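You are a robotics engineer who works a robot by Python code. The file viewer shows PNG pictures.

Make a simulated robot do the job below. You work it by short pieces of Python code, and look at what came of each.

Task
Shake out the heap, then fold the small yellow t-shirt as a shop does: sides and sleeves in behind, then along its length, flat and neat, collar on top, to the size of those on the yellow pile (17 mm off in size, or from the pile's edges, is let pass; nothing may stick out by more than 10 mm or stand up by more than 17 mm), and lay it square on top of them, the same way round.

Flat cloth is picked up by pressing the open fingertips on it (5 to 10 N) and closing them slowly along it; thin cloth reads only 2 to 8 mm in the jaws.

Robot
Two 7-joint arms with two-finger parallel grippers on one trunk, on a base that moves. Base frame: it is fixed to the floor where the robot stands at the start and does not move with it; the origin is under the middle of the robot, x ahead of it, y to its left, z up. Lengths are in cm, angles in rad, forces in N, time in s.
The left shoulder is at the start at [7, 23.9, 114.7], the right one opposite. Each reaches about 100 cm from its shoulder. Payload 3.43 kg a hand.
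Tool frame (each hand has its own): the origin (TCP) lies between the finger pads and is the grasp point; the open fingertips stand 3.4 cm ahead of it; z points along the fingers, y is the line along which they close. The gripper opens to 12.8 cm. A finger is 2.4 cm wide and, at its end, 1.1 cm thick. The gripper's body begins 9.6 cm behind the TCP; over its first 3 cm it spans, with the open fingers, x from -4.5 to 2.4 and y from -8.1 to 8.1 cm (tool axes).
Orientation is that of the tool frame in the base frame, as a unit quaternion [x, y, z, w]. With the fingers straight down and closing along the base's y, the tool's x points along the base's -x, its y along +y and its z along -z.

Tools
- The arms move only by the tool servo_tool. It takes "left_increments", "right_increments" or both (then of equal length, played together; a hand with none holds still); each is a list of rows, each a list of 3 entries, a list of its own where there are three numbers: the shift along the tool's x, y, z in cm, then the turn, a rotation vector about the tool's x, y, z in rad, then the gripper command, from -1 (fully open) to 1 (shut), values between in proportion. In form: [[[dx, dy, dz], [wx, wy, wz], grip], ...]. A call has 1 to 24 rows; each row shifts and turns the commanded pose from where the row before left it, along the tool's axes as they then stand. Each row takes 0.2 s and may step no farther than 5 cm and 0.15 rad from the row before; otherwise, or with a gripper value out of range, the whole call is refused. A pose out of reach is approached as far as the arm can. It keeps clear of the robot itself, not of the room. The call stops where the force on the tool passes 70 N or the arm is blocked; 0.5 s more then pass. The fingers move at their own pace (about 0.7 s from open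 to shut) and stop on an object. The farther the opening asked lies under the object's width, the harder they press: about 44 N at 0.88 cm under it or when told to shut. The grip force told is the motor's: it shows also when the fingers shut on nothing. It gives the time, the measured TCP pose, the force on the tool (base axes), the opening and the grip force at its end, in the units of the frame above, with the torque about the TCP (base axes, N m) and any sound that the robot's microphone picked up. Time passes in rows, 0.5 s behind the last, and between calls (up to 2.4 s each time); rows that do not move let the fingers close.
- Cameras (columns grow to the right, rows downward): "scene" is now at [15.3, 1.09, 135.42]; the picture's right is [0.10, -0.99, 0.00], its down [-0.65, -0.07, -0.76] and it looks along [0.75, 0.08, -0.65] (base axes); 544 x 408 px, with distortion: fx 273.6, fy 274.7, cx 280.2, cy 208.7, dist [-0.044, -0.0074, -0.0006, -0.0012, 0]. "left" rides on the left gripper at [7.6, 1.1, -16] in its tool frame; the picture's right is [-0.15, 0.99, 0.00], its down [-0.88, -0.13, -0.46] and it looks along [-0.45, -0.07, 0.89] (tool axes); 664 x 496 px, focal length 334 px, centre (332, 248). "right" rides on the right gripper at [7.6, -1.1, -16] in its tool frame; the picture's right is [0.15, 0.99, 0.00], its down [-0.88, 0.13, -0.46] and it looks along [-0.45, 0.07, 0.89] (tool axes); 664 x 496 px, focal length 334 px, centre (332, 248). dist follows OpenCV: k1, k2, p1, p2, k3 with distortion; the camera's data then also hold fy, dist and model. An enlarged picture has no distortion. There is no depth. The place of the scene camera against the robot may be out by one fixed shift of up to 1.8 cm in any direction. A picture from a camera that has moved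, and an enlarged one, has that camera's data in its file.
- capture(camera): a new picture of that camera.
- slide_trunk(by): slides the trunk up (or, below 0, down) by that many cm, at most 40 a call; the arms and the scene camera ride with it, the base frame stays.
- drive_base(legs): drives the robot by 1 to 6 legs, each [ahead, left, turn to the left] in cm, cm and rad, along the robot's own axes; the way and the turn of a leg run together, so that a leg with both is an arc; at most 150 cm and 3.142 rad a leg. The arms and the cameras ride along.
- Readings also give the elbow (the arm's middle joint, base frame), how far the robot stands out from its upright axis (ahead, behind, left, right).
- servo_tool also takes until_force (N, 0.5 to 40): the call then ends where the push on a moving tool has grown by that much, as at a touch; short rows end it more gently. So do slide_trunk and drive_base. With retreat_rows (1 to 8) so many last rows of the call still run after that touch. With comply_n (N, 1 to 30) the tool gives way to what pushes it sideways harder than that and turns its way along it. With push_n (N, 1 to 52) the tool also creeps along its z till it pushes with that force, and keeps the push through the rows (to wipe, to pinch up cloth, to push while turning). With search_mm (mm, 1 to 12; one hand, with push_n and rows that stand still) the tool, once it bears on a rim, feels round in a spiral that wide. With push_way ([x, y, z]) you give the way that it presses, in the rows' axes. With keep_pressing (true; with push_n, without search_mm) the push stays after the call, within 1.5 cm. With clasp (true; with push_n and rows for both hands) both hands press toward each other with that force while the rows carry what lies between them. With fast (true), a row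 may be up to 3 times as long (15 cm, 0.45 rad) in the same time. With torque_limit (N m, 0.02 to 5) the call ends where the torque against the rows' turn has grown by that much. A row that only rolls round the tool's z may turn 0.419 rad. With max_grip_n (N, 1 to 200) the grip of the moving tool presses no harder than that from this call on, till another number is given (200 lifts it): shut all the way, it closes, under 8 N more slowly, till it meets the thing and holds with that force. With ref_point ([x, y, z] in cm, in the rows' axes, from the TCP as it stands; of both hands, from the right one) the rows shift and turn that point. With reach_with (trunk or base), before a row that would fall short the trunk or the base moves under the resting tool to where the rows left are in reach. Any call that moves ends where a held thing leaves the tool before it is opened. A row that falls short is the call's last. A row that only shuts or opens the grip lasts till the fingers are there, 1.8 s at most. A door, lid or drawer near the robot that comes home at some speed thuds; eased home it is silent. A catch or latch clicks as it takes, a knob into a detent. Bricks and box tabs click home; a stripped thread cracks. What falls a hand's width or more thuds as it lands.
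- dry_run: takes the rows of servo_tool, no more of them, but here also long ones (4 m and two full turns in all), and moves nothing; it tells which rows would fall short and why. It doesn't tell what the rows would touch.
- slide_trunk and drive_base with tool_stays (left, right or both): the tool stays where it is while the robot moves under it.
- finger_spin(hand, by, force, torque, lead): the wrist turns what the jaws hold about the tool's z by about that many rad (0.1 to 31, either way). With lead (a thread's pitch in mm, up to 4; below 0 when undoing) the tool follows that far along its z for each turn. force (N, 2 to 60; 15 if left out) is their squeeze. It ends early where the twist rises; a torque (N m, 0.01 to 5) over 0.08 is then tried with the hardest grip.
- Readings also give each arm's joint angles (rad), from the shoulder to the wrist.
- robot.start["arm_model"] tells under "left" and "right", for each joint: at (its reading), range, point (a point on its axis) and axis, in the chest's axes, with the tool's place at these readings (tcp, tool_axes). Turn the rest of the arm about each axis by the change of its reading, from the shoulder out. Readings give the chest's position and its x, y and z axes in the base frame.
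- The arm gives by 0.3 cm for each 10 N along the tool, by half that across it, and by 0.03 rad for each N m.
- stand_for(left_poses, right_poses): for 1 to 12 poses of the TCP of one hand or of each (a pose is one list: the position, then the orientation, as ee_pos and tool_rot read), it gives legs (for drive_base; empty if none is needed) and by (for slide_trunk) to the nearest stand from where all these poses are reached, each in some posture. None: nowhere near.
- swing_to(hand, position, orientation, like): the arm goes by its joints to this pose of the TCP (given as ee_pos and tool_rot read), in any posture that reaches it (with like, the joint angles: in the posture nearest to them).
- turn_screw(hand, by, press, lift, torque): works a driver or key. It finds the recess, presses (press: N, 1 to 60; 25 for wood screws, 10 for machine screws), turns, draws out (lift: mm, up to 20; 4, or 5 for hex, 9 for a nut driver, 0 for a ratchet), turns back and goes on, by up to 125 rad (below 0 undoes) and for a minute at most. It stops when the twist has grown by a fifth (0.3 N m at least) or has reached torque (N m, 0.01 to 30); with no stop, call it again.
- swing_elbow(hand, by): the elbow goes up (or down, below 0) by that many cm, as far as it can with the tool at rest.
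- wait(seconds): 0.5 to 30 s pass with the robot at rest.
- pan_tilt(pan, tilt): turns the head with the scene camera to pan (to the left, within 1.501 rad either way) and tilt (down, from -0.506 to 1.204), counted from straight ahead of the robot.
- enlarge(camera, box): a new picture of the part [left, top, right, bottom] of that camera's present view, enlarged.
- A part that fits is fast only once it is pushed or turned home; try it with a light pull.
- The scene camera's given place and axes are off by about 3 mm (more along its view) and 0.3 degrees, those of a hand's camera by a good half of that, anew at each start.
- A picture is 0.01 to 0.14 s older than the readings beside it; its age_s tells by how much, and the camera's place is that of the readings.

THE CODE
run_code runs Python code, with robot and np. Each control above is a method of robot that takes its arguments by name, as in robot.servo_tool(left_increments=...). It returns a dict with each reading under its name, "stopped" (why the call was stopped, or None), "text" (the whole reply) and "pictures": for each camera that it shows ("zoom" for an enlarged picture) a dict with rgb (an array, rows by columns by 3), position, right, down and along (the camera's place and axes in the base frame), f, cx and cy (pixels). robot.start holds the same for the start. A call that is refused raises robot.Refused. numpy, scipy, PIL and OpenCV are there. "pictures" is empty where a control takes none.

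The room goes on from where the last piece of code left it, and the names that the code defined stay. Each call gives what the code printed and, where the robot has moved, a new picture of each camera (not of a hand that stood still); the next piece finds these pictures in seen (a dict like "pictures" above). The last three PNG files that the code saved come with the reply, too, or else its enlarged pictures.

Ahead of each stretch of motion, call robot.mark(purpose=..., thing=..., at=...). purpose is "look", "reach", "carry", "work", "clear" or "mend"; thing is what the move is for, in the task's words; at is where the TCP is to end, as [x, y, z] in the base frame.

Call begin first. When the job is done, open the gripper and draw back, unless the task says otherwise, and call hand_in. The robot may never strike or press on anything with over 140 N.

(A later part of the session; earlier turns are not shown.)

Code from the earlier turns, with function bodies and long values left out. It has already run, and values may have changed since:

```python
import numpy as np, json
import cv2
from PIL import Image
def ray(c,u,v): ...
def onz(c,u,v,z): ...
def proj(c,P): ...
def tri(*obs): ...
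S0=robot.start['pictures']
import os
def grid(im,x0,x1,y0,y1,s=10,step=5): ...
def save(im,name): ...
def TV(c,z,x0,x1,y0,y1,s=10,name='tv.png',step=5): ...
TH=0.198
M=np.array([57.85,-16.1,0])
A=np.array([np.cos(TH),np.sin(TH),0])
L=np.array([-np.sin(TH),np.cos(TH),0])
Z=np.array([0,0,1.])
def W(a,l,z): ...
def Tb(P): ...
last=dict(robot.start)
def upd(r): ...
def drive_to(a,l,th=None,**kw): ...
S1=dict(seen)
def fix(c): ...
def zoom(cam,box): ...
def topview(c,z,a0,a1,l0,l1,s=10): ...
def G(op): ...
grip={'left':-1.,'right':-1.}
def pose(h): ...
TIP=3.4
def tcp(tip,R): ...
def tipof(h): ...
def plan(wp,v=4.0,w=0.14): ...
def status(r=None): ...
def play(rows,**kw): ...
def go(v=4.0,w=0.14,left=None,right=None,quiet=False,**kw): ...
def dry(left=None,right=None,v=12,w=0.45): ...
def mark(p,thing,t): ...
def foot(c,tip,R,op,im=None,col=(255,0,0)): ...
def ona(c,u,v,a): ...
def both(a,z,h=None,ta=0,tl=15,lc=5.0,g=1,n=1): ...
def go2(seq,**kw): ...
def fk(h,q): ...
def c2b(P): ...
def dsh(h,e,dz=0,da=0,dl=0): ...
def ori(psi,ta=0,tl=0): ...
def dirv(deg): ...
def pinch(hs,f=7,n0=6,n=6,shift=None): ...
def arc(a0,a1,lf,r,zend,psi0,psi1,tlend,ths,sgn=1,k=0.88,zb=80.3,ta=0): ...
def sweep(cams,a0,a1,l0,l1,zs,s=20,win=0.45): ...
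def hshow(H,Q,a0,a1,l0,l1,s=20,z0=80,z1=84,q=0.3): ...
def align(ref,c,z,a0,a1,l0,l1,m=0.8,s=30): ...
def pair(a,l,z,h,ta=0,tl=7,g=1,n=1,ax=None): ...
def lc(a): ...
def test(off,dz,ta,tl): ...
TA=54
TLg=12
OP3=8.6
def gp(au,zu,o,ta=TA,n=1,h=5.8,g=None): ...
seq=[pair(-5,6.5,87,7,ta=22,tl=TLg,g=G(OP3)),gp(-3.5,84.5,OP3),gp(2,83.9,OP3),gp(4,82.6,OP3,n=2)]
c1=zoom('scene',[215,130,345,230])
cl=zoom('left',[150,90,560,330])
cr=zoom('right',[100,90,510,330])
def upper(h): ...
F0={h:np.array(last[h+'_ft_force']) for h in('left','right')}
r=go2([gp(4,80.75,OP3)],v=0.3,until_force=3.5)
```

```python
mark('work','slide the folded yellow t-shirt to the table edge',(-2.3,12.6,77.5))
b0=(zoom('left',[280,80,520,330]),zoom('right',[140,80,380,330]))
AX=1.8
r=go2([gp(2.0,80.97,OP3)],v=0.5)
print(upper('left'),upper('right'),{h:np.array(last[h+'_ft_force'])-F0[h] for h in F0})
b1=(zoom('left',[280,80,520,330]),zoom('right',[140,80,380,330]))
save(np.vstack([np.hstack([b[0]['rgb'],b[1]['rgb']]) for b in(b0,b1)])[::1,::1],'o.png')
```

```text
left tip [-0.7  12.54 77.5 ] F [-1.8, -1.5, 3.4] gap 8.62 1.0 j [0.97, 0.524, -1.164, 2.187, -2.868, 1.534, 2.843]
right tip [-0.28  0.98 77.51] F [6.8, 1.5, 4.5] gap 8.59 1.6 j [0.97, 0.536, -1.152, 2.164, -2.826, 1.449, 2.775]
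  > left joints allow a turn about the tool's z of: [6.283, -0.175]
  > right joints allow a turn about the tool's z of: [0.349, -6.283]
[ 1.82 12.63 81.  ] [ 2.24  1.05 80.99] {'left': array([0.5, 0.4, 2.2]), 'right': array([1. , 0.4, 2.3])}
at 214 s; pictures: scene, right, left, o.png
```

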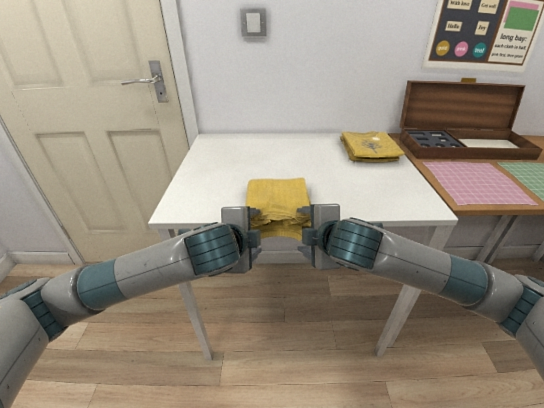

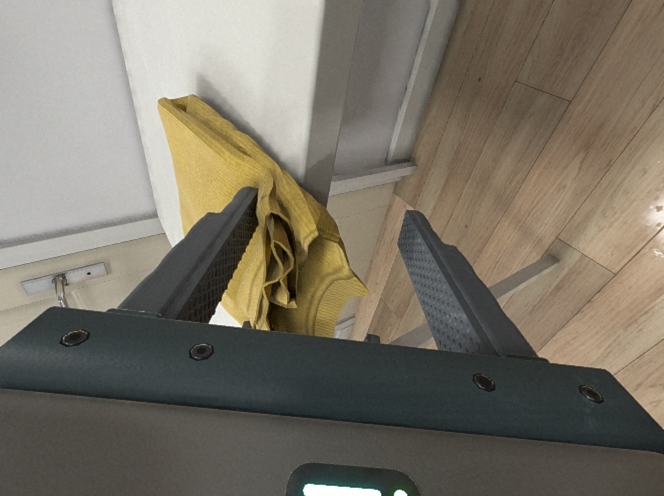

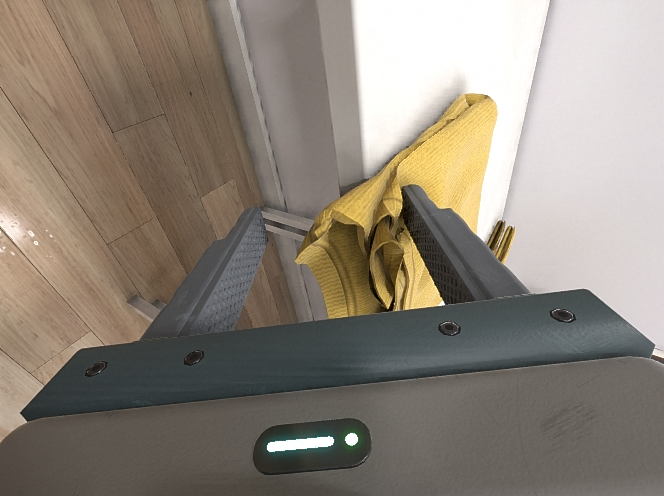

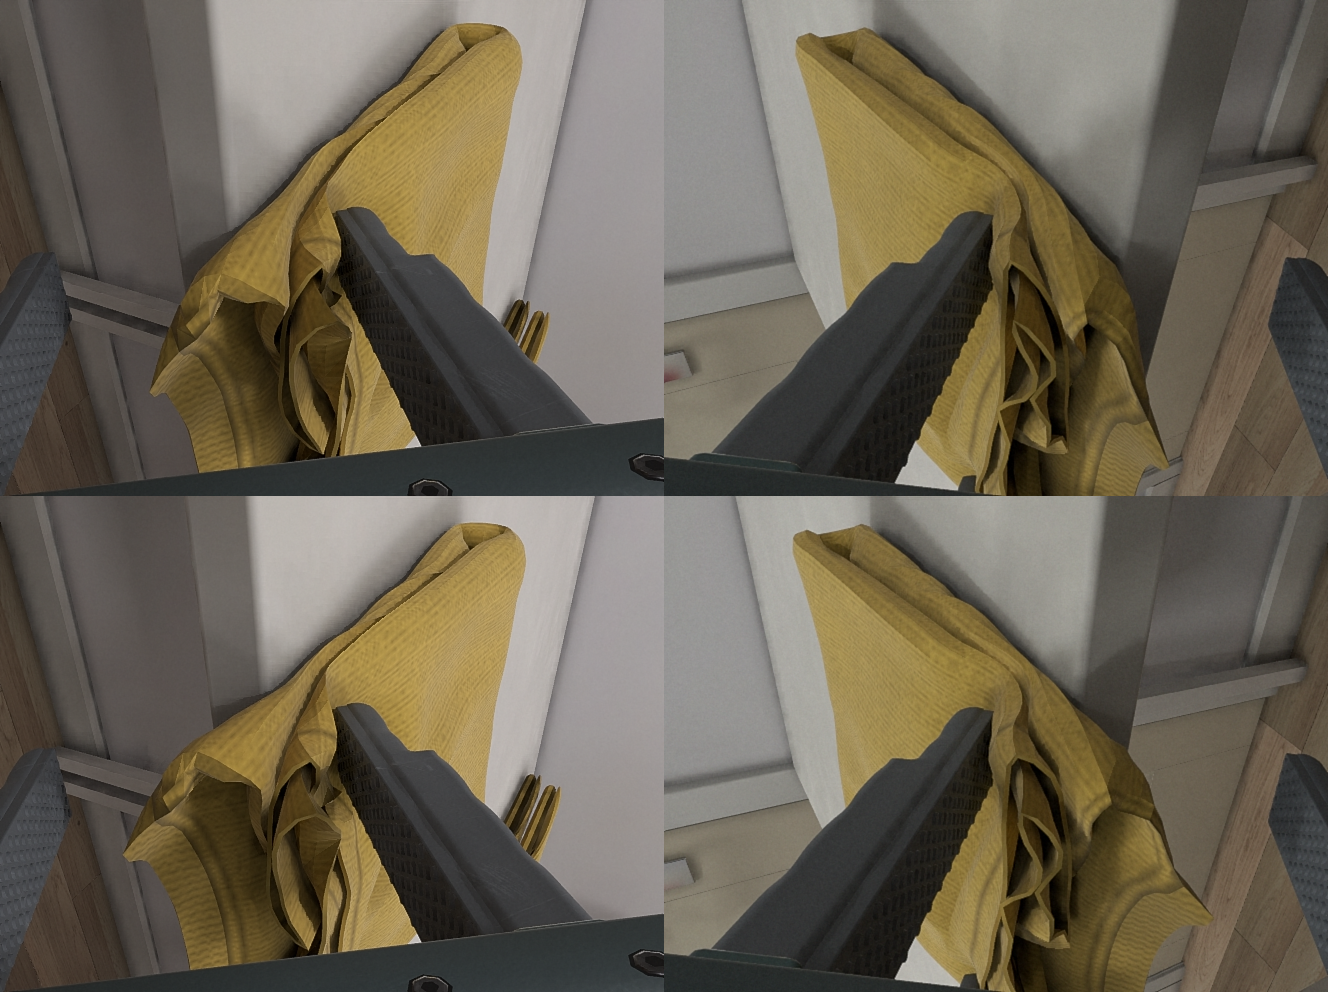

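```python
cl,cr=b1
def sc(c,u,v): return c,u,v
cS=zoom('scene',[235,195,325,255])
for n,c,uv in (('L',cl,(123,856-496)),('R',cr,(1212-664,918-496))):
    p,d=ray(c,*uv);l=11.9 if n=='L' else 1.9
    t=(l-Tb(p)[1])/(d@L);print(n,Tb(p+t*d))
```

```text
L [-4.64 11.9  77.61]
R [-5.75  1.9  78.68]
at 214 s; pictures: 296_zoom.png
```

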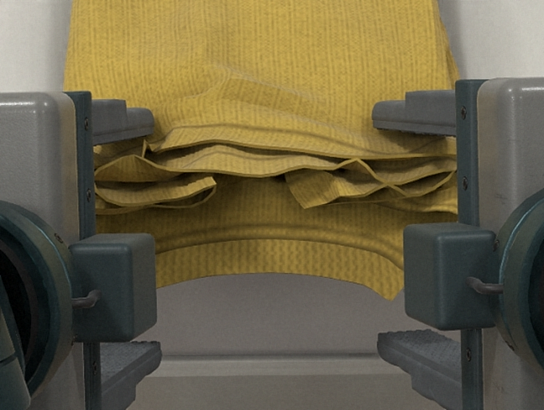

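```python
s1=gp(2.0,81.0,5.2,n=8)
AX=0.5
seq=[s1,gp(0.35,81.0,4.3,n=4),gp(0.3,81.45,1.9,n=6),gp(0.3,81.45,1.9,n=1)]
rows=plan({'left':[s[0] for s in seq],'right':[s[1] for s in seq]},2,0.14)
for h in rows:
    gs=[grip[h]]+[x[2] for x in rows[h]][:-1]
    for x,g in zip(rows[h],gs): x[2]=float(g)
    rows[h]+= [[[0,0,0],[0,0,0],gs[-1]],[[0,0,0],[0,0,0],1.0],[[0,0,0],[0,0,0],1.0]]
print(robot.dry_run(left_increments=rows['left'],right_increments=rows['right'])['text'])
mark('reach','folded yellow t-shirt',(-0.3,12.6,80.7))
r=play(rows);status(r)
print(upper('left'),upper('right'),{h:np.array(last[h+'_ft_force'])-F0[h] for h in F0})
b1=(zoom('left',[240,70,520,330]),zoom('right',[140,70,420,330]))
save(np.hstack([b1[0]['rgb'],b1[1]['rgb']]),'o.png')
cS=zoom('scene',[225,165,335,260]);save(cS['rgb'],'o2.png')
```

```text
every row is in reach
left tip [-0.28 12.55 80.83] F [-1.5, -1.6, 4.6] gap 0.86 37.1 j [1.026, 0.529, -1.127, 2.196, -2.775, 1.55, 2.808]
right tip [-0.24  0.95 80.85] F [6.0, 1.9, 4.9] gap 0.77 27.7 j [1.021, 0.518, -1.117, 2.185, -2.765, 1.525, 2.782]
  > left joints allow a turn about the tool's z of: [6.283, -0.524]
  > right joints allow a turn about the tool's z of: [0.524, -6.283]
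[-0.02 12.55 81.17] [-0.01  0.95 81.16] {'left': array([0.8, 0.3, 3.4]), 'right': array([0.2, 0.8, 2.7])}
at 219 s; pictures: scene, right, left, o.png, o2.png
```

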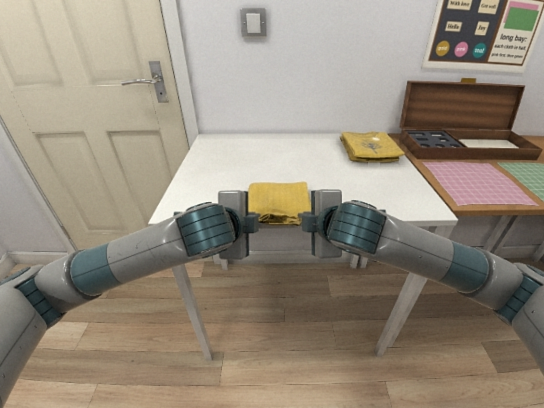

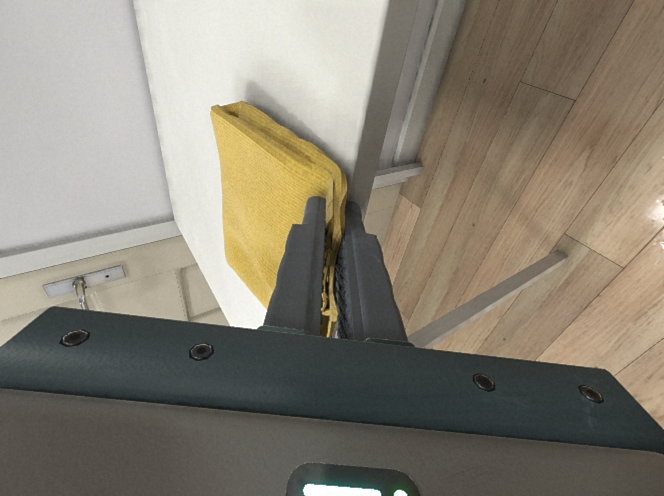

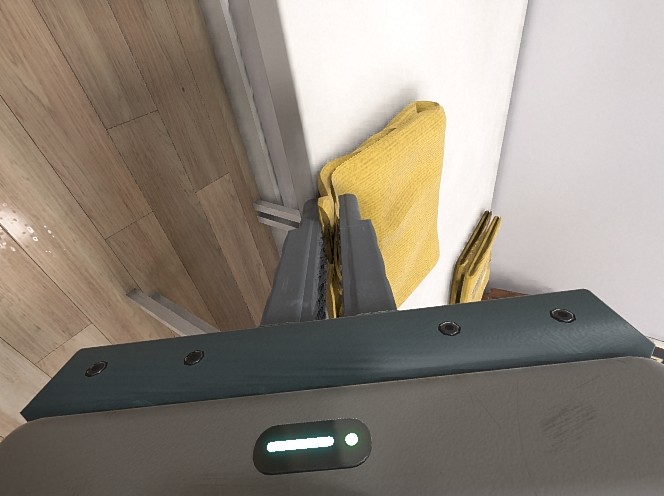

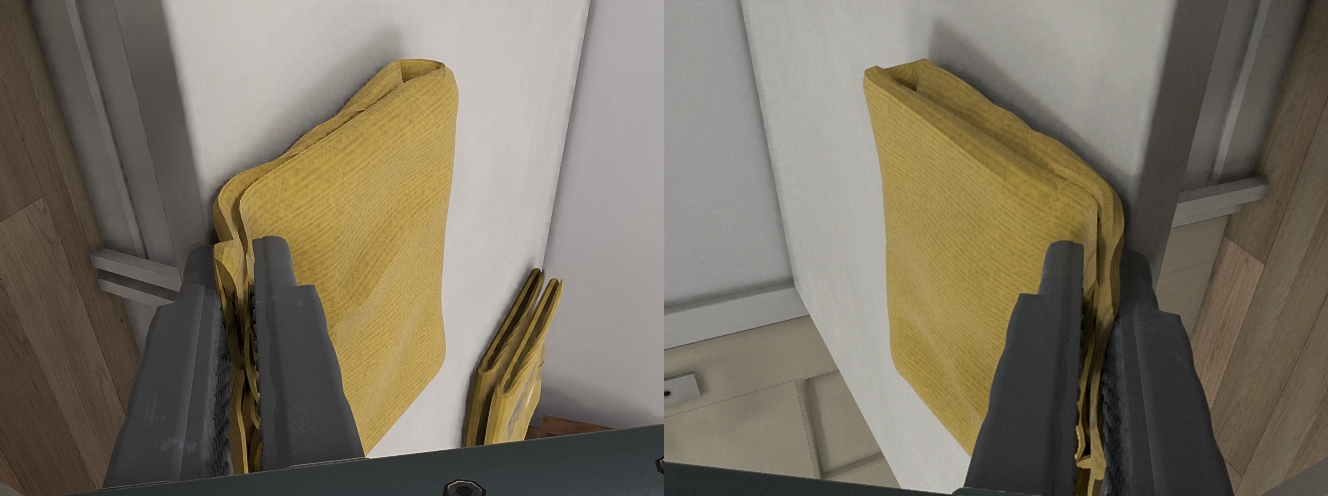

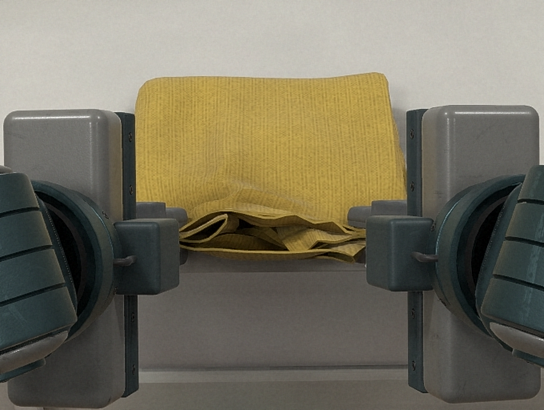

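```python
fs=sorted(os.listdir('pics'));print(fs[225:250])
im=Image.open('pics/'+[f for f in fs if 'left' in f][0]);print(im.info)
```

```text
['103_left.png', '103_right.json', '103_right.png', '103_scene.json', '103_scene.png', '105_left.json', '105_left.png', '105_right.json', '105_right.png', '105_scene.json', '105_scene.png', '107_left.json', '107_left.png', '107_right.json', '107_right.png', '107_scene.json', '107_scene.png', '110_left.json', '110_left.png', '110_right.json', '110_right.png', '110_scene.json', '110_scene.png', '116_left.json', '116_left.png']
Traceback (most recent call last):
  File "code87", line 3, in <module>
    im=Image.open('pics/'+[f for f in fs if 'left' in f][0]);print(im.info)
PIL.UnidentifiedImageError: cannot identify image file 'pics/000_left.json'
at 219 s; pictures: none, as the robot has not moved
```

```python
print([f for f in fs if f.endswith('png') and int(f[:3])>225])
print(open('pics/000_left.json').read()[:600])
```

```text
['227_left.png', '227_right.png', '227_scene.png', '229_zoom.png', '230_zoom.png', '231_zoom.png', '232_left.png', '232_right.png', '232_scene.png', '234_left.png', '234_right.png', '234_scene.png', '238_zoom.png', '239_zoom.png', '240_zoom.png', '241_left.png', '241_right.png', '241_scene.png', '242_zoom.png', '243_zoom.png', '244_zoom.png', '245_zoom.png', '246_zoom.png', '247_zoom.png', '248_zoom.png', '249_zoom.png', '254_left.png', '254_right.png', '254_scene.png', '264_left.png', '264_right.png', '264_scene.png', '271_left.png', '271_right.png', '271_scene.png', '277_left.png', '277_right.png', '277_scene.png', '281_left.png', '281_right.png', '281_scene.png', '284_zoom.png', '285_zoom.png', '286_zoom.png', '287_left.png', '287_right.png', '287_scene.png', '289_left.png', '289_right.png', '289_scene.png',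 '290_zoom.png', '291_zoom.png', '293_zoom.png', '294_zoom.png', '295_left.png', '295_right.png', '295_scene.png', '296_zoom.png', '299_zoom.png', '300_zoom.png', '301_zoom.png', '302_left.png', '302_right.png', '302_scene.png']
{"position": [47.2, 30.95, 124.67], "right": [0.1442, 0.9896, -0.0017], "down": [0.8818, -0.1277, 0.4541], "along": [0.4491, -0.0669, -0.891], "f": 333.6, "cx": 332.0, "cy": 248.0, "age_s": 0.03}
at 219 s; pictures: none, as the robot has not moved
```

```python
def load(n):
    c=json.load(open('pics/'+n+'.json'));c={k:(np.array(v) if isinstance(v,list) else v) for k,v in c.items()}
    c['rgb']=np.array(Image.open('pics/'+n+'.png').convert('RGB'));return fix(c) if 'scene' in n else c
bl,br=load('241_left'),load('241_right')
X,e=tri((bl,80,21),(br,492,198));print('button',Tb(X),e)
X2,e=tri((bl,164,201),(br,597,18));print('led',Tb(X2),e)
zb=X2[2]
for p in[(293,150),(283,75),(230,5),(240,212),(130,217)]: print(Tb(onz(bl,*p,zb-3))-[-36.87,4.23,0])
# wall: light switch plate and table's back edge
s1=load('241_scene');
print('back edge',Tb(onz(s1,182,101,80.1)),Tb(onz(s1,398,100,80.1)))
print('switch',Tb(tri((fix(S0['scene']),272,27),(S1['scene'],217,0))[0]),tri((fix(S0['scene']),273,56),(S1['scene'],222,36)),Tb(tri((fix(S0['scene']),273,56),(S1['scene'],222,36))[0]),Tb(tri((fix(S0['scene']),299,54),(S1['scene'],255,36))[0]))
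c=fix(seen['scene']);print('leg',Tb(onz(c,381,354,0)),Tb(onz(c,210,358,0)))
```

```text
button [-44.44  24.17  27.31] [0.1, 0.1]
led [-45.   -16.02  26.59] [0.05, 0.05]
[ 28.14 -10.98  23.59]
[28.77  6.29 23.59]
[20.69 19.63 23.59]
[ 10.02 -27.69  23.59]
[-21.5  -25.9   23.59]
back edge [56.85 40.23 80.1 ] [ 57.35 -39.71  80.1 ]
switch [ 57.18  18.72 123.23] (array([109.81,  13.4 , 115.47]), [0.12, 0.12]) [ 56.75  18.7  115.47] [ 55.33  10.58 116.12]
leg [  2.67 -39.06  -0.  ] [ 1.93 37.34  0.  ]
at 219 s; pictures: none, as the robot has not moved
```

```python
k1=zoom('scene',[330,70,470,175])
save(cv2.resize(s1['rgb'][30:200,330:544],None,fx=3,fy=3,interpolation=cv2.INTER_CUBIC),'o.png');save(k1['rgb'],'o2.png')
```

```text
at 219 s; pictures: o.png, o2.png
```

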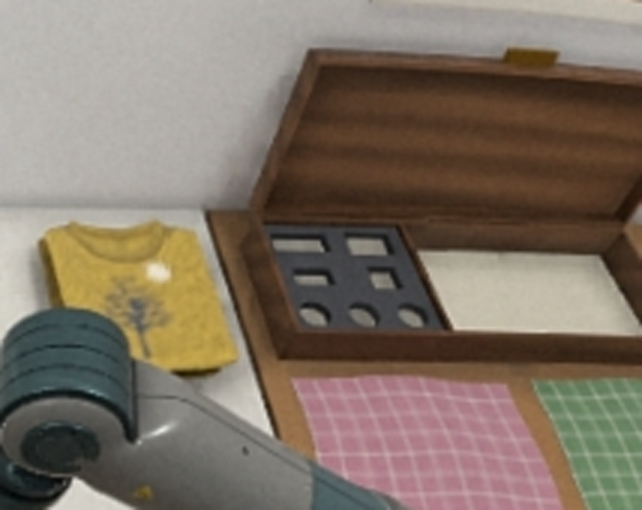

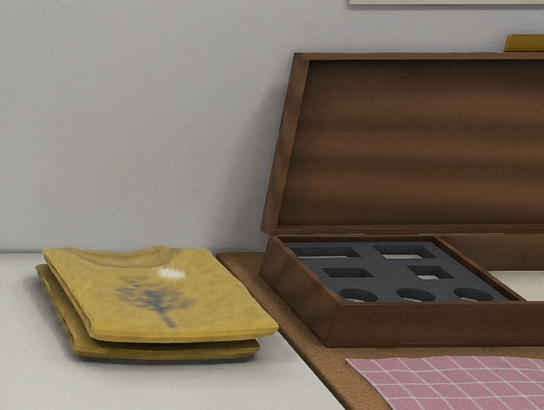

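```python
f3=lambda u,v:(s1,330+(u+.5)/3-.5,30+(v+.5)/3-.5)
for n,o in {'lid top front':((k1,303,54),f3(316,52)),'lid top back':((k1,294,53),f3(307,50)),'hinge':((k1,272,234),f3(261,218)),'box front':((k1,338,305),f3(295,334)),'pile nr':((k1,279,327),f3(237,358)),'pile colR':((k1,165,246),f3(156,221)),'pile fl':((k1,42,252),f3(45,235))}.items():
    X,e=tri(*o);print(n,Tb(X),e)
```

```text
lid top front [ 56.24 -43.28 101.39] [0.02, 0.02]
lid top back [ 56.46 -42.41 101.43] [0.05, 0.05]
hinge [ 50.69 -42.85  84.89] [0.18, 0.18]
box front [ 33.52 -42.51  84.62] [0.02, 0.02]
pile nr [ 31.09 -36.23  83.58] [0.15, 0.15]
pile colR [ 52.1  -31.81  83.  ] [0.21, 0.21]
pile fl [ 48.84 -17.93  83.7 ] [0.01, 0.01]
at 219 s; pictures: none, as the robot has not moved
```

```python
mark('carry','folded yellow t-shirt',(45,-21.8,85))
AX=0.5
def pk(a,l,z,ta,n=1,g=1,ax=None,h=5.8,tl=12): return pair(a,l,z,h,ta=ta,tl=tl,g=g,n=n,ax=ax)
seq=[pk(0.3,6.75,83,50,n=2),pk(4,6.75,90,30,n=3),pk(8,6.75,96,10,n=3)]
d=dry(left=[s[0] for s in seq],right=[s[1] for s in seq])
if 'every row' in d['text']:
    r=go2(seq,v=2.5)
    r=upd(robot.slide_trunk(by=12));status(r)
    cS=zoom('scene',[205,90,345,220]);
```

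```text
8 rows: every row is in reach
left tip [ 8.07 12.52 95.76] F [-1.4, -0.3, -0.2] gap 0.83 35.2 j [1.588, 0.26, -1.023, 1.18, -1.791, 1.813, 2.435]
right tip [ 8.13  0.98 95.85] F [1.3, 0.3, 0.1] gap 0.76 26.3 j [1.595, 0.241, -1.031, 1.155, -1.782, 1.801, 2.403]
  > left joints allow a turn about the tool's z of: [5.411, -0.524]
  > right joints allow a turn about the tool's z of: [0.698, -5.411]
left tip [  8.07  12.53 107.8 ] F [-0.8, -0.4, -0.5] gap 0.83 34.9 j [1.592, 0.262, -1.028, 1.18, -1.782, 1.812, 2.438]
right tip [  8.23   0.98 107.73] F [0.4, 1.0, -1.1] gap 0.76 26.2 j [1.595, 0.241, -1.031, 1.155, -1.784, 1.801, 2.403]
at 225 s; pictures: scene, right, left, 307_zoom.png
```

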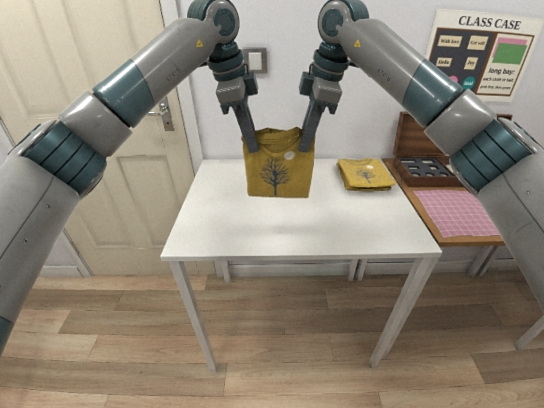

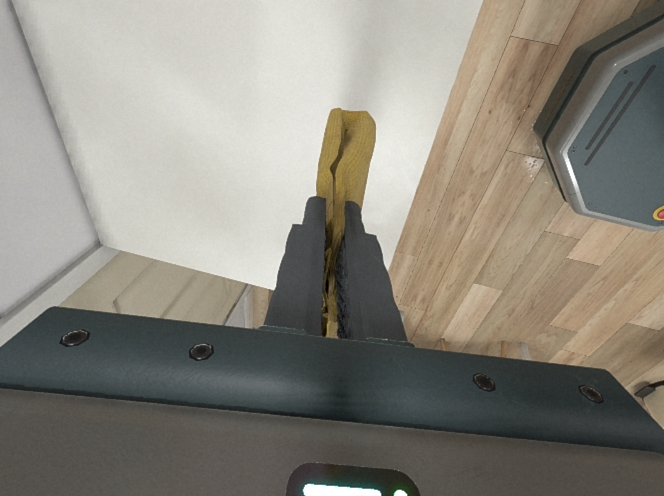

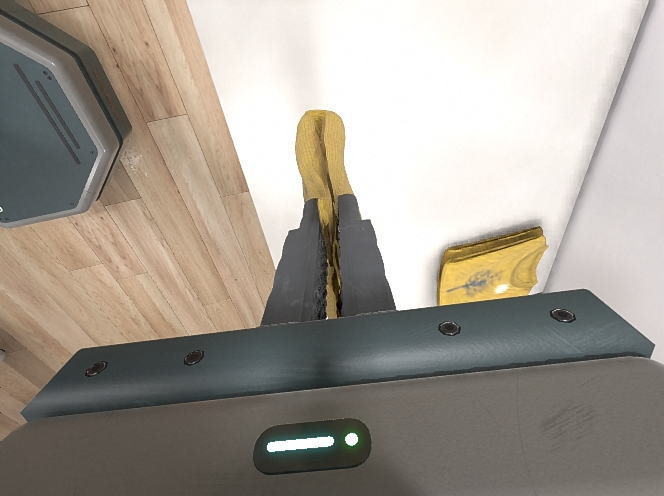

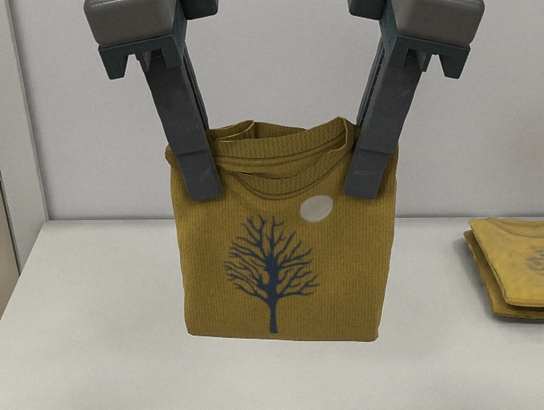

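```python
cS=zoom('scene',[238,112,322,172]);cl=zoom('left',[270,180,400,330]);cr=zoom('right',[270,180,400,340])
save(cv2.resize(cS['rgb'],None,fx=2,fy=2,interpolation=cv2.INTER_CUBIC),'o.png');save(np.hstack([cl['rgb'],cr['rgb']]),'o2.png')
```

```text
at 225 s; pictures: o.png, o2.png
```

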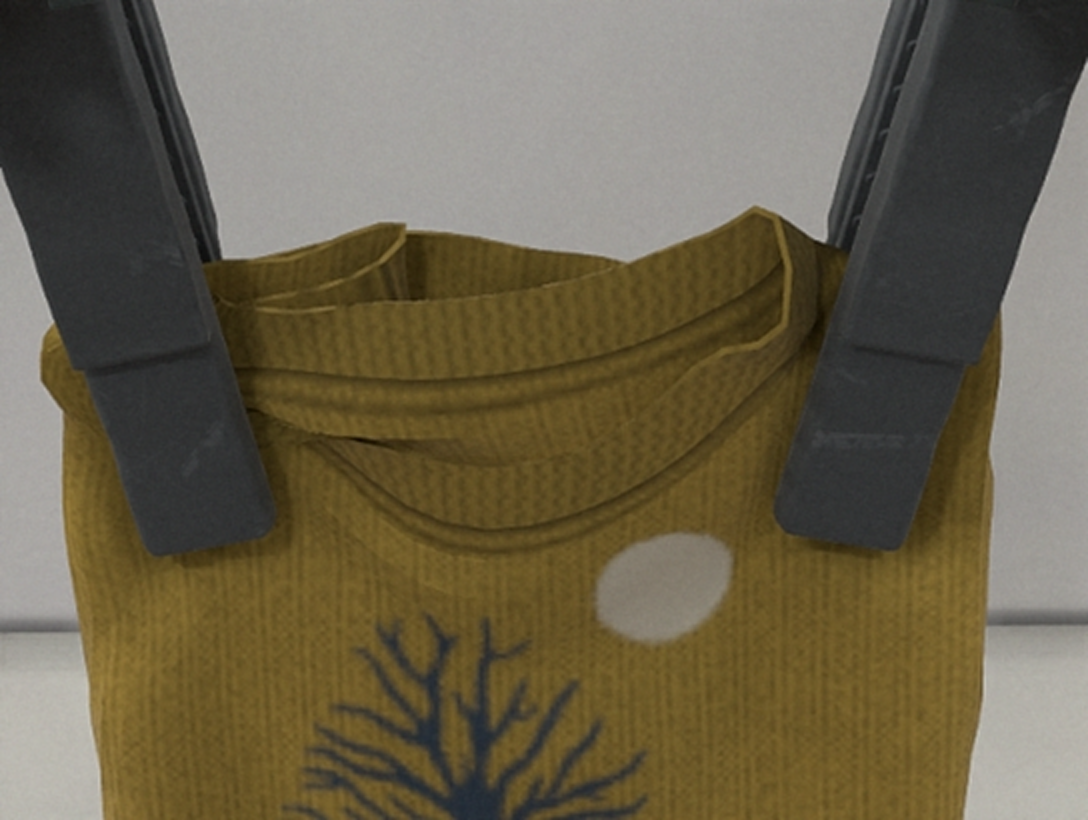

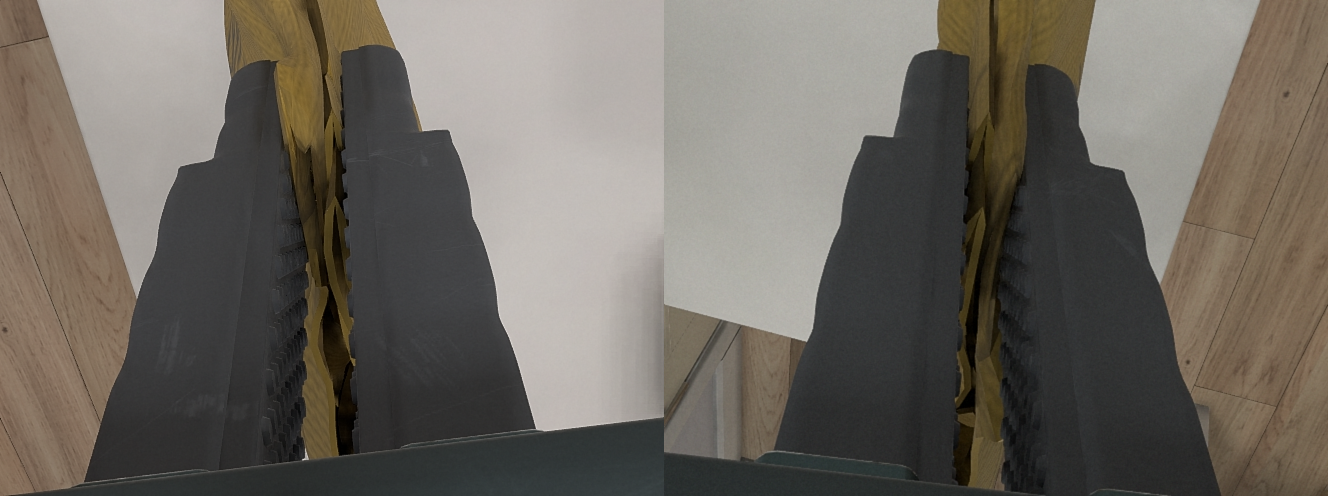

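```python
cS=zoom('scene',[228,112,332,206]);cl=zoom('left',[260,90,400,230]);cr=zoom('right',[270,90,410,230])
save(np.hstack([cl['rgb'],cr['rgb']]),'o2.png')
# front view on the plane a=9
def frontview(c,a,l0,l1,z0,z1,s=24):
    H=int((z1-z0)*s);Wd=int((l1-l0)*s)
    X,Y=np.meshgrid(z1-(np.arange(H)+.5)/s,l1-(np.arange(Wd)+.5)/s,indexing='ij')
    uv=proj(c,M+a*A+Y.reshape(-1,1)*L+X.reshape(-1,1)*Z).astype(np.float32)
    return grid(cv2.remap(np.ascontiguousarray(c['rgb']),uv[:,0].reshape(H,Wd),uv[:,1].reshape(H,Wd),cv2.INTER_CUBIC),z0,z1,l0,l1,s,2)
save(frontview(cS,8,-5,19,90,118),'o.png')
print(tipof('left'),tipof('right'))
for n,c,uv,l in (('L',seen['left'],(316,110),15.0),('R',seen['right'],(352,109),-1.5)):
    p,d=ray(c,*uv);t=(l-Tb(p)[1])/(d@L);print(n,Tb(p+t*d))
```

```text
[  8.07  12.53 107.8 ] [  8.23   0.98 107.73]
L [ 9.73 15.   94.34]
R [ 9.7  -1.5  93.93]
at 225 s; pictures: o2.png, o.png
```

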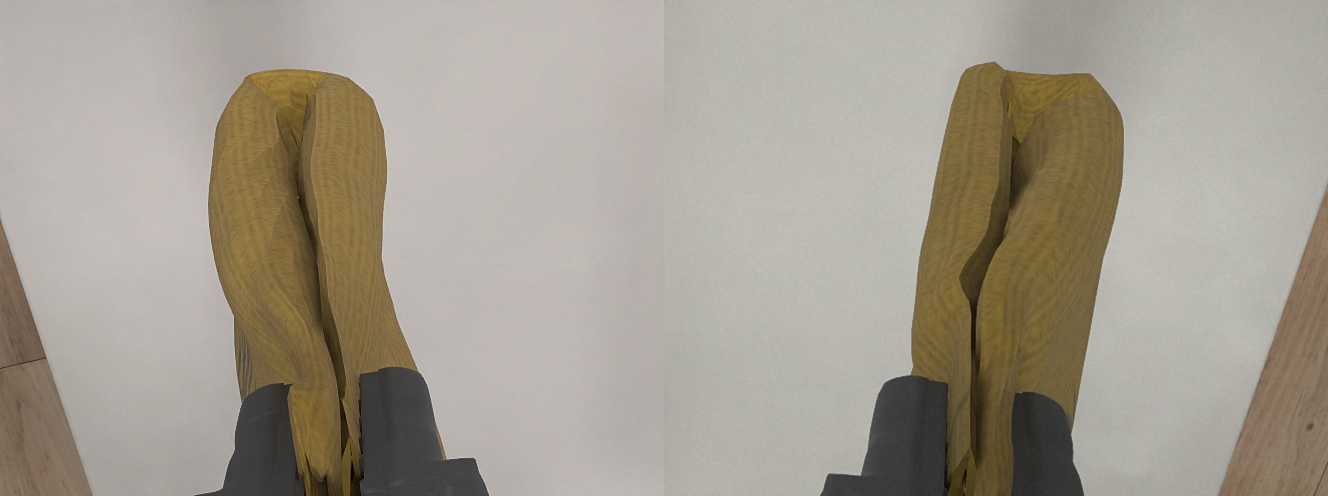

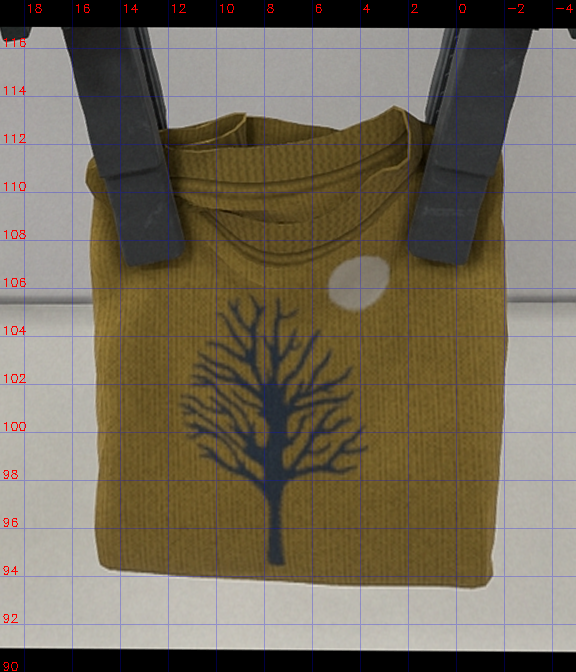

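```python
r=upd(robot.slide_trunk(by=13,tool_stays='both'))
r=upd(robot.drive_base(legs=[[25,0,0]],tool_stays='both'));status(r)
print(Tb([*last['robot x, y, heading'][:2],0]))
if not r['stopped']:
    r=drive_to(-24.5,-11,TH-0.12);status(r)
    print(Tb([*last['robot x, y, heading'][:2],0]),last['robot x, y, heading'][2]-TH)
    r=upd(robot.pan_tilt(pan=-0.15,tilt=0.9))
```

```text
left tip [  8.06  12.53 107.89] F [-0.7, 0.0, -0.2] gap 0.83 34.2 j [1.288, 0.49, -1.038, 2.066, -1.778, 1.813, 3.011]
right tip [  8.2    0.96 107.82] F [1.5, 0.9, 0.0] gap 0.76 25.9 j [1.292, 0.469, -1.049, 2.047, -1.78, 1.803, 2.985]
  > cut short: leg 1
[-47.63   6.47   0.  ]
left tip [ 31.36 -11.32 107.89] F [-1.2, 0.2, -0.4] gap 0.83 34.4 j [1.288, 0.49, -1.04, 2.066, -1.778, 1.813, 3.012]
right tip [ 30.21 -22.81 107.83] F [1.6, 0.9, 0.1] gap 0.76 26.2 j [1.292, 0.469, -1.049, 2.046, -1.78, 1.801, 2.981]
[-24.47 -10.81   0.  ] -0.12300000000000001
at 236 s; pictures: scene, right, left
```

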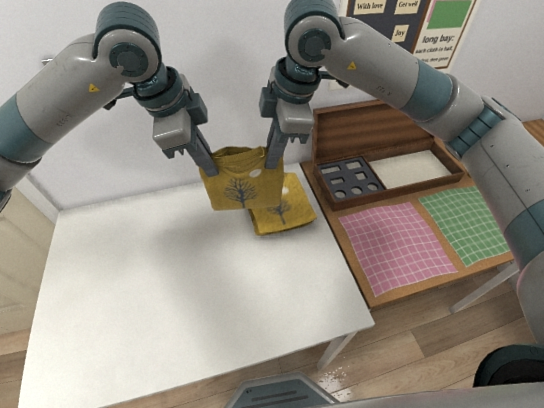

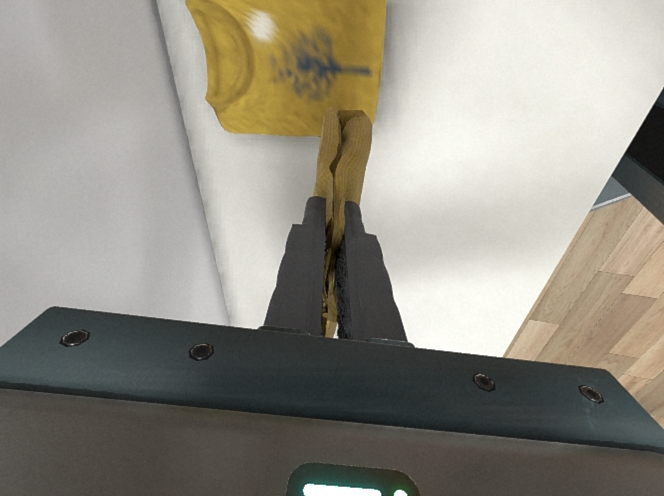

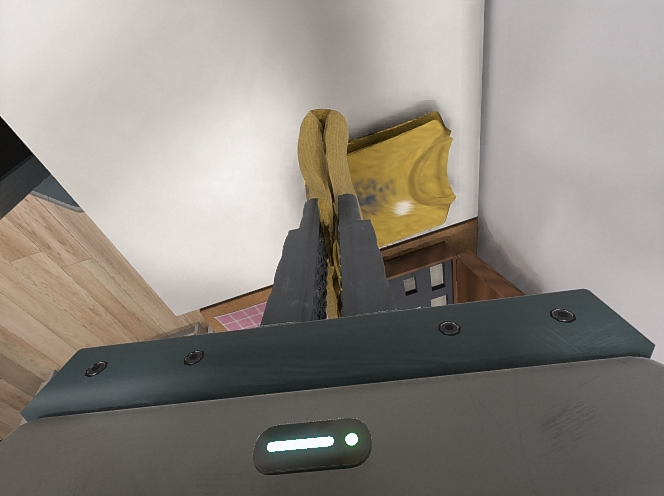

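```python
ql=zoom('left',[300,95,480,260]);qr=zoom('right',[175,0,400,150]);qs=zoom('scene',[235,160,335,245])
save(np.hstack([TV(qr,83.2,27,56,-40,-14,20,step=2),TV(ql,83.2,27,56,-40,-14,20,step=2)]),'tv.png')
save(np.hstack([ql['rgb'],cv2.copyMakeBorder(qr['rgb'],0,ql['rgb'].shape[0]-qr['rgb'].shape[0],0,0,0)]),'o.png')
save(TV(qs,83.2,27,56,-40,-14,20,name='o2.png',step=2),'o2.png')
```

```text
at 236 s; pictures: tv.png, o.png, o2.png
```

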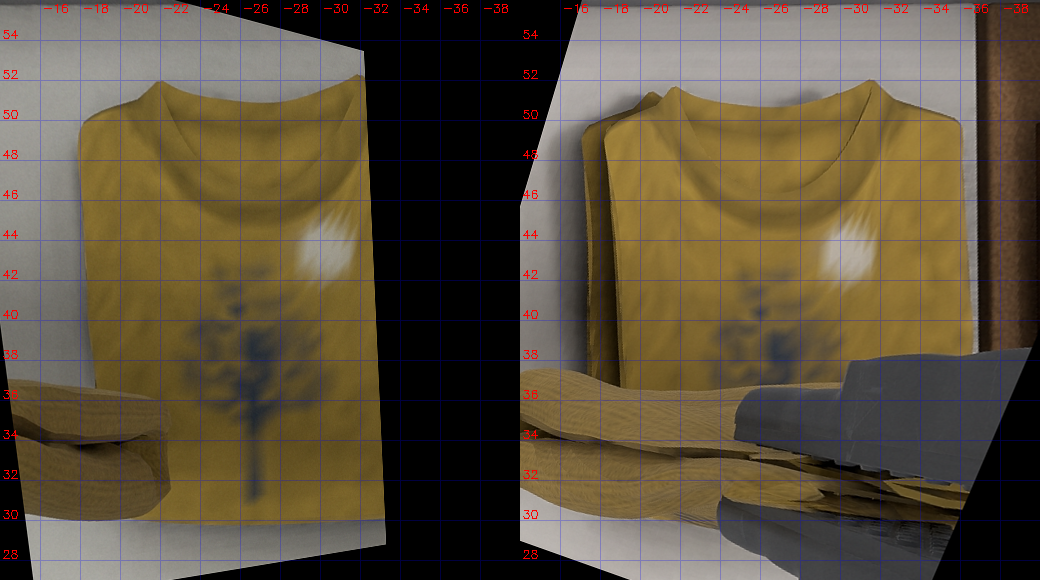

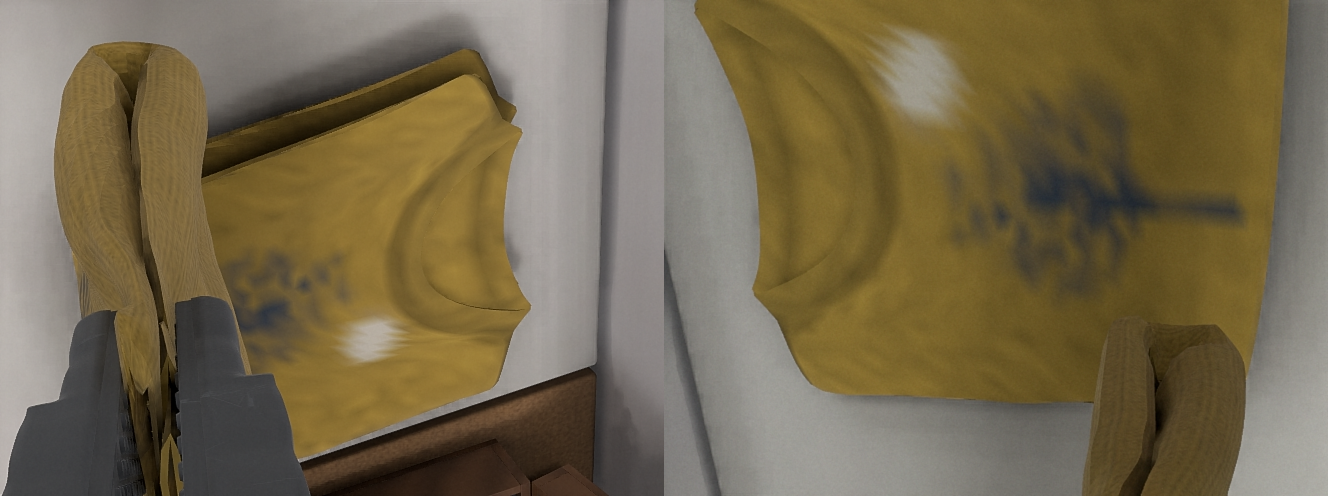

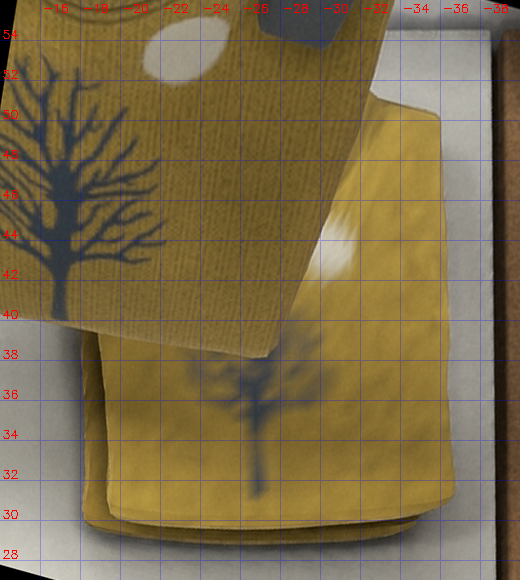

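```python
AX=3.1
def pl(a): return -27.3+0.048*(a-41)
def pp(a,z,ta,n=2,g=1,tl=12,h=5.78): return pair(a,pl(a),z,h,ta=ta,tl=tl,g=g,n=n)
s_a=[pp(32.2,101,-8,n=5),pp(32.3,98.3,-10,n=3),pp(32.3,98.3,-10,n=2)]
s_b=[pp(32.5,97,-10),pp(34,95.7,-10),pp(37.2,93.3,-10),pp(40.3,90.5,-10),pp(42.4,87.9,-10),pp(43.5,85.8,-10)]
d=dry(left=[s[0] for s in s_a+s_b],right=[s[1] for s in s_a+s_b],v=10)
if 'every row' in d['text']:
    r=go2(s_a,v=2.6)
    ql=zoom('left',[240,70,480,260]);qr=zoom('right',[175,70,420,260]);qs=zoom('scene',[235,140,345,245])
    save(np.hstack([ql['rgb'],cv2.resize(qr['rgb'],ql['rgb'].shape[1::-1])]),'o.png')
    save(TV(qs,84,27,56,-40,-14,20,name='o2.png',step=2),'o2.png')
```

```text
22 rows: every row is in reach
left tip [ 32.07 -21.89  98.26] F [-0.4, 0.5, -0.1] gap 0.83 34.1 j [1.086, 0.182, -0.956, 1.62, -1.868, 1.881, 3.005]
right tip [ 32.65 -33.45  98.38] F [0.6, 0.8, -1.5] gap 0.76 26.5 j [1.272, 0.597, -1.208, 1.628, -1.541, 1.733, 2.428]
  > left joints allow a turn about the tool's z of: [5.934, 0.0]
  > right joints allow a turn about the tool's z of: [0.524, -5.411]
at 240 s; pictures: scene, right, left, o.png, o2.png
```

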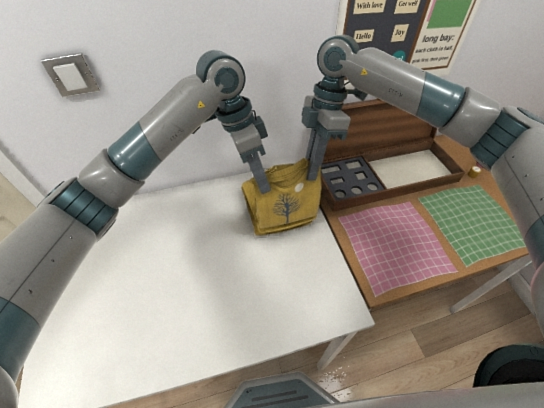

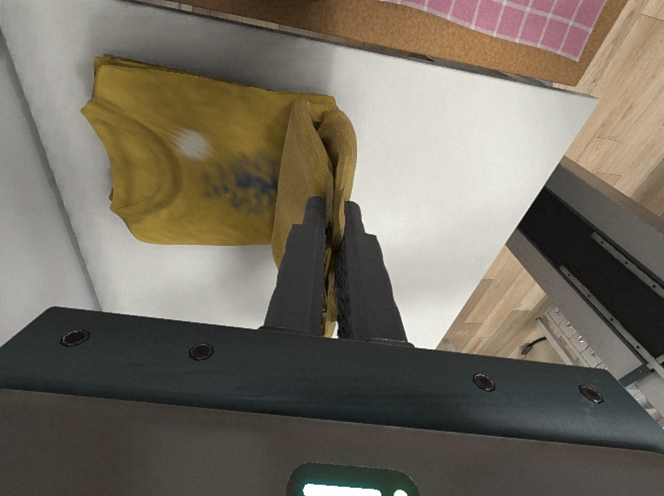

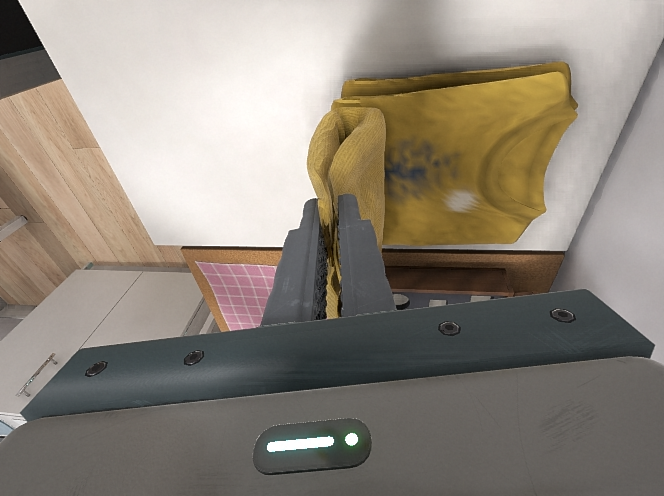

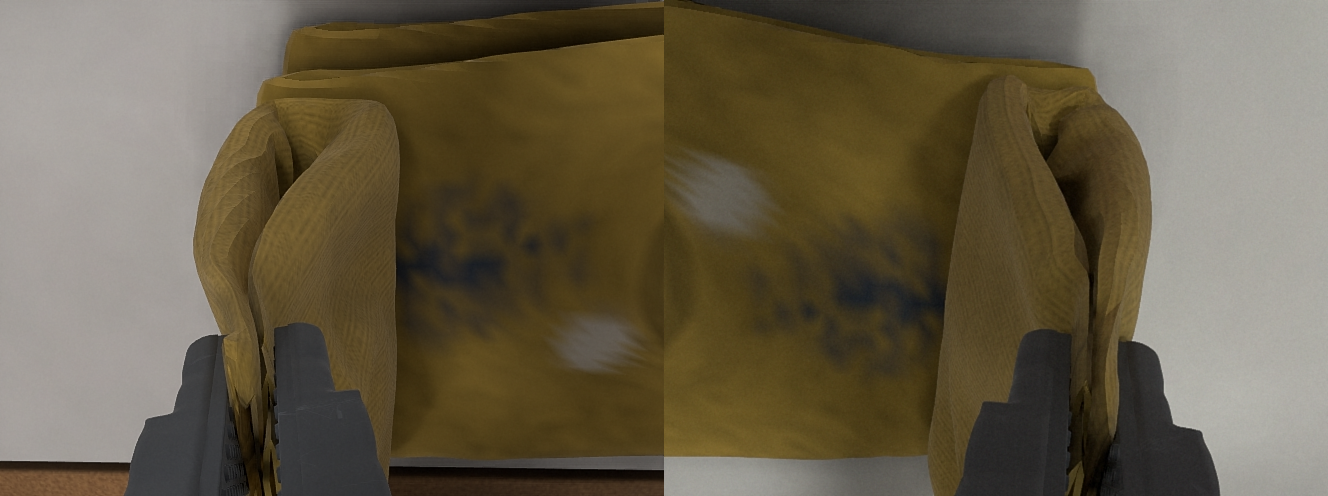

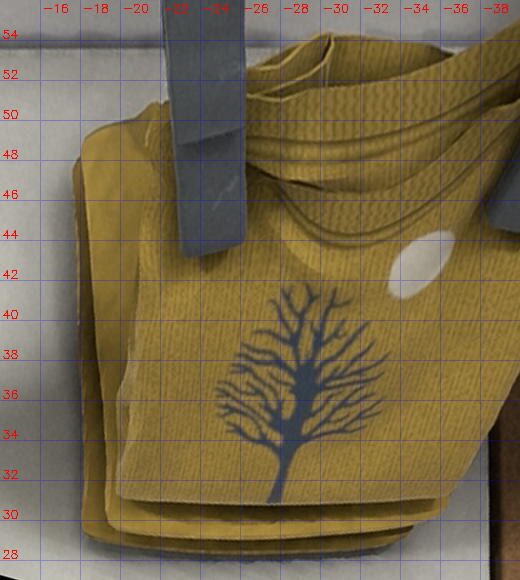

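```python
sx=qr['rgb'].shape[1]/ql['rgb'].shape[1];sy=qr['rgb'].shape[0]/ql['rgb'].shape[0]
for z in(84,85):
    print(z,[Tb(onz(ql,*p,z)) for p in[(262,103),(385,104)]],[Tb(onz(qr,p[0]*sx,p[1]*sy,z)) for p in[(441,100),(346,76)]])
print('pile',Tb(onz(ql,258,95,83)),Tb(onz(qr,430*sx,78*sy,83.6)))
p=proj(qs,[W(31,-19.8,84)]);print(p)
```

```text
84 [array([ 30.42, -19.97,  84.  ]), array([ 34.69, -20.2 ,  84.  ])] [array([ 30.43, -35.74,  84.  ]), array([ 33.85, -36.01,  84.  ])]
85 [array([ 30.59, -19.66,  85.  ]), array([ 34.72, -19.89,  85.  ])] [array([ 30.66, -36.02,  85.  ]), array([ 33.96, -36.29,  85.  ])]
pile [ 30.13 -19.99  83.  ] [ 30.89 -36.29  83.6 ]
[[153.55 346.07]]
at 240 s; pictures: none, as the robot has not moved
```

```python
s_b=[pp(29.8,98.2,-9,n=3),pp(29.8,97.0,-8,n=2),pp(32.8,95.7,-8),pp(36.5,93.3,-9),pp(39.8,90.5,-10),pp(42.0,87.9,-10),pp(43.3,85.9,-10),pp(43.3,85.9,-10,n=1)]
d=dry(left=[s[0] for s in s_b],right=[s[1] for s in s_b],v=10)
if 'every row' in d['text']:
    r=go2(s_b,v=2.0)
    ql=zoom('left',[60,60,520,330]);qr=zoom('right',[140,60,600,330]);qs=zoom('scene',[235,150,335,245])
    save(np.hstack([ql['rgb'],qr['rgb']]),'o.png')
    save(np.hstack([TV(qs,84.5,27,56,-40,-14,20,step=2),TV(ql,84.5,27,56,-28,-14,20,step=2),TV(qr,84.5,27,56,-40,-28,20,step=2)]),'tv.png')
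```

```text
16 rows: every row is in reach
left tip [ 42.89 -21.42  85.96] F [-1.6, 0.3, 2.1] gap 0.85 34.9 j [1.061, 0.103, -0.99, 1.073, -1.998, 1.644, 2.562]
right tip [ 43.53 -32.92  85.98] F [-0.1, 0.8, 0.6] gap 0.76 27.0 j [1.216, 0.34, -1.285, 0.997, -1.674, 1.588, 2.023]
  > left joints allow a turn about the tool's z of: [5.585, -0.524]
  > right joints allow a turn about the tool's z of: [1.047, -4.887]
at 246 s; pictures: scene, right, left, o.png, tv.png
```

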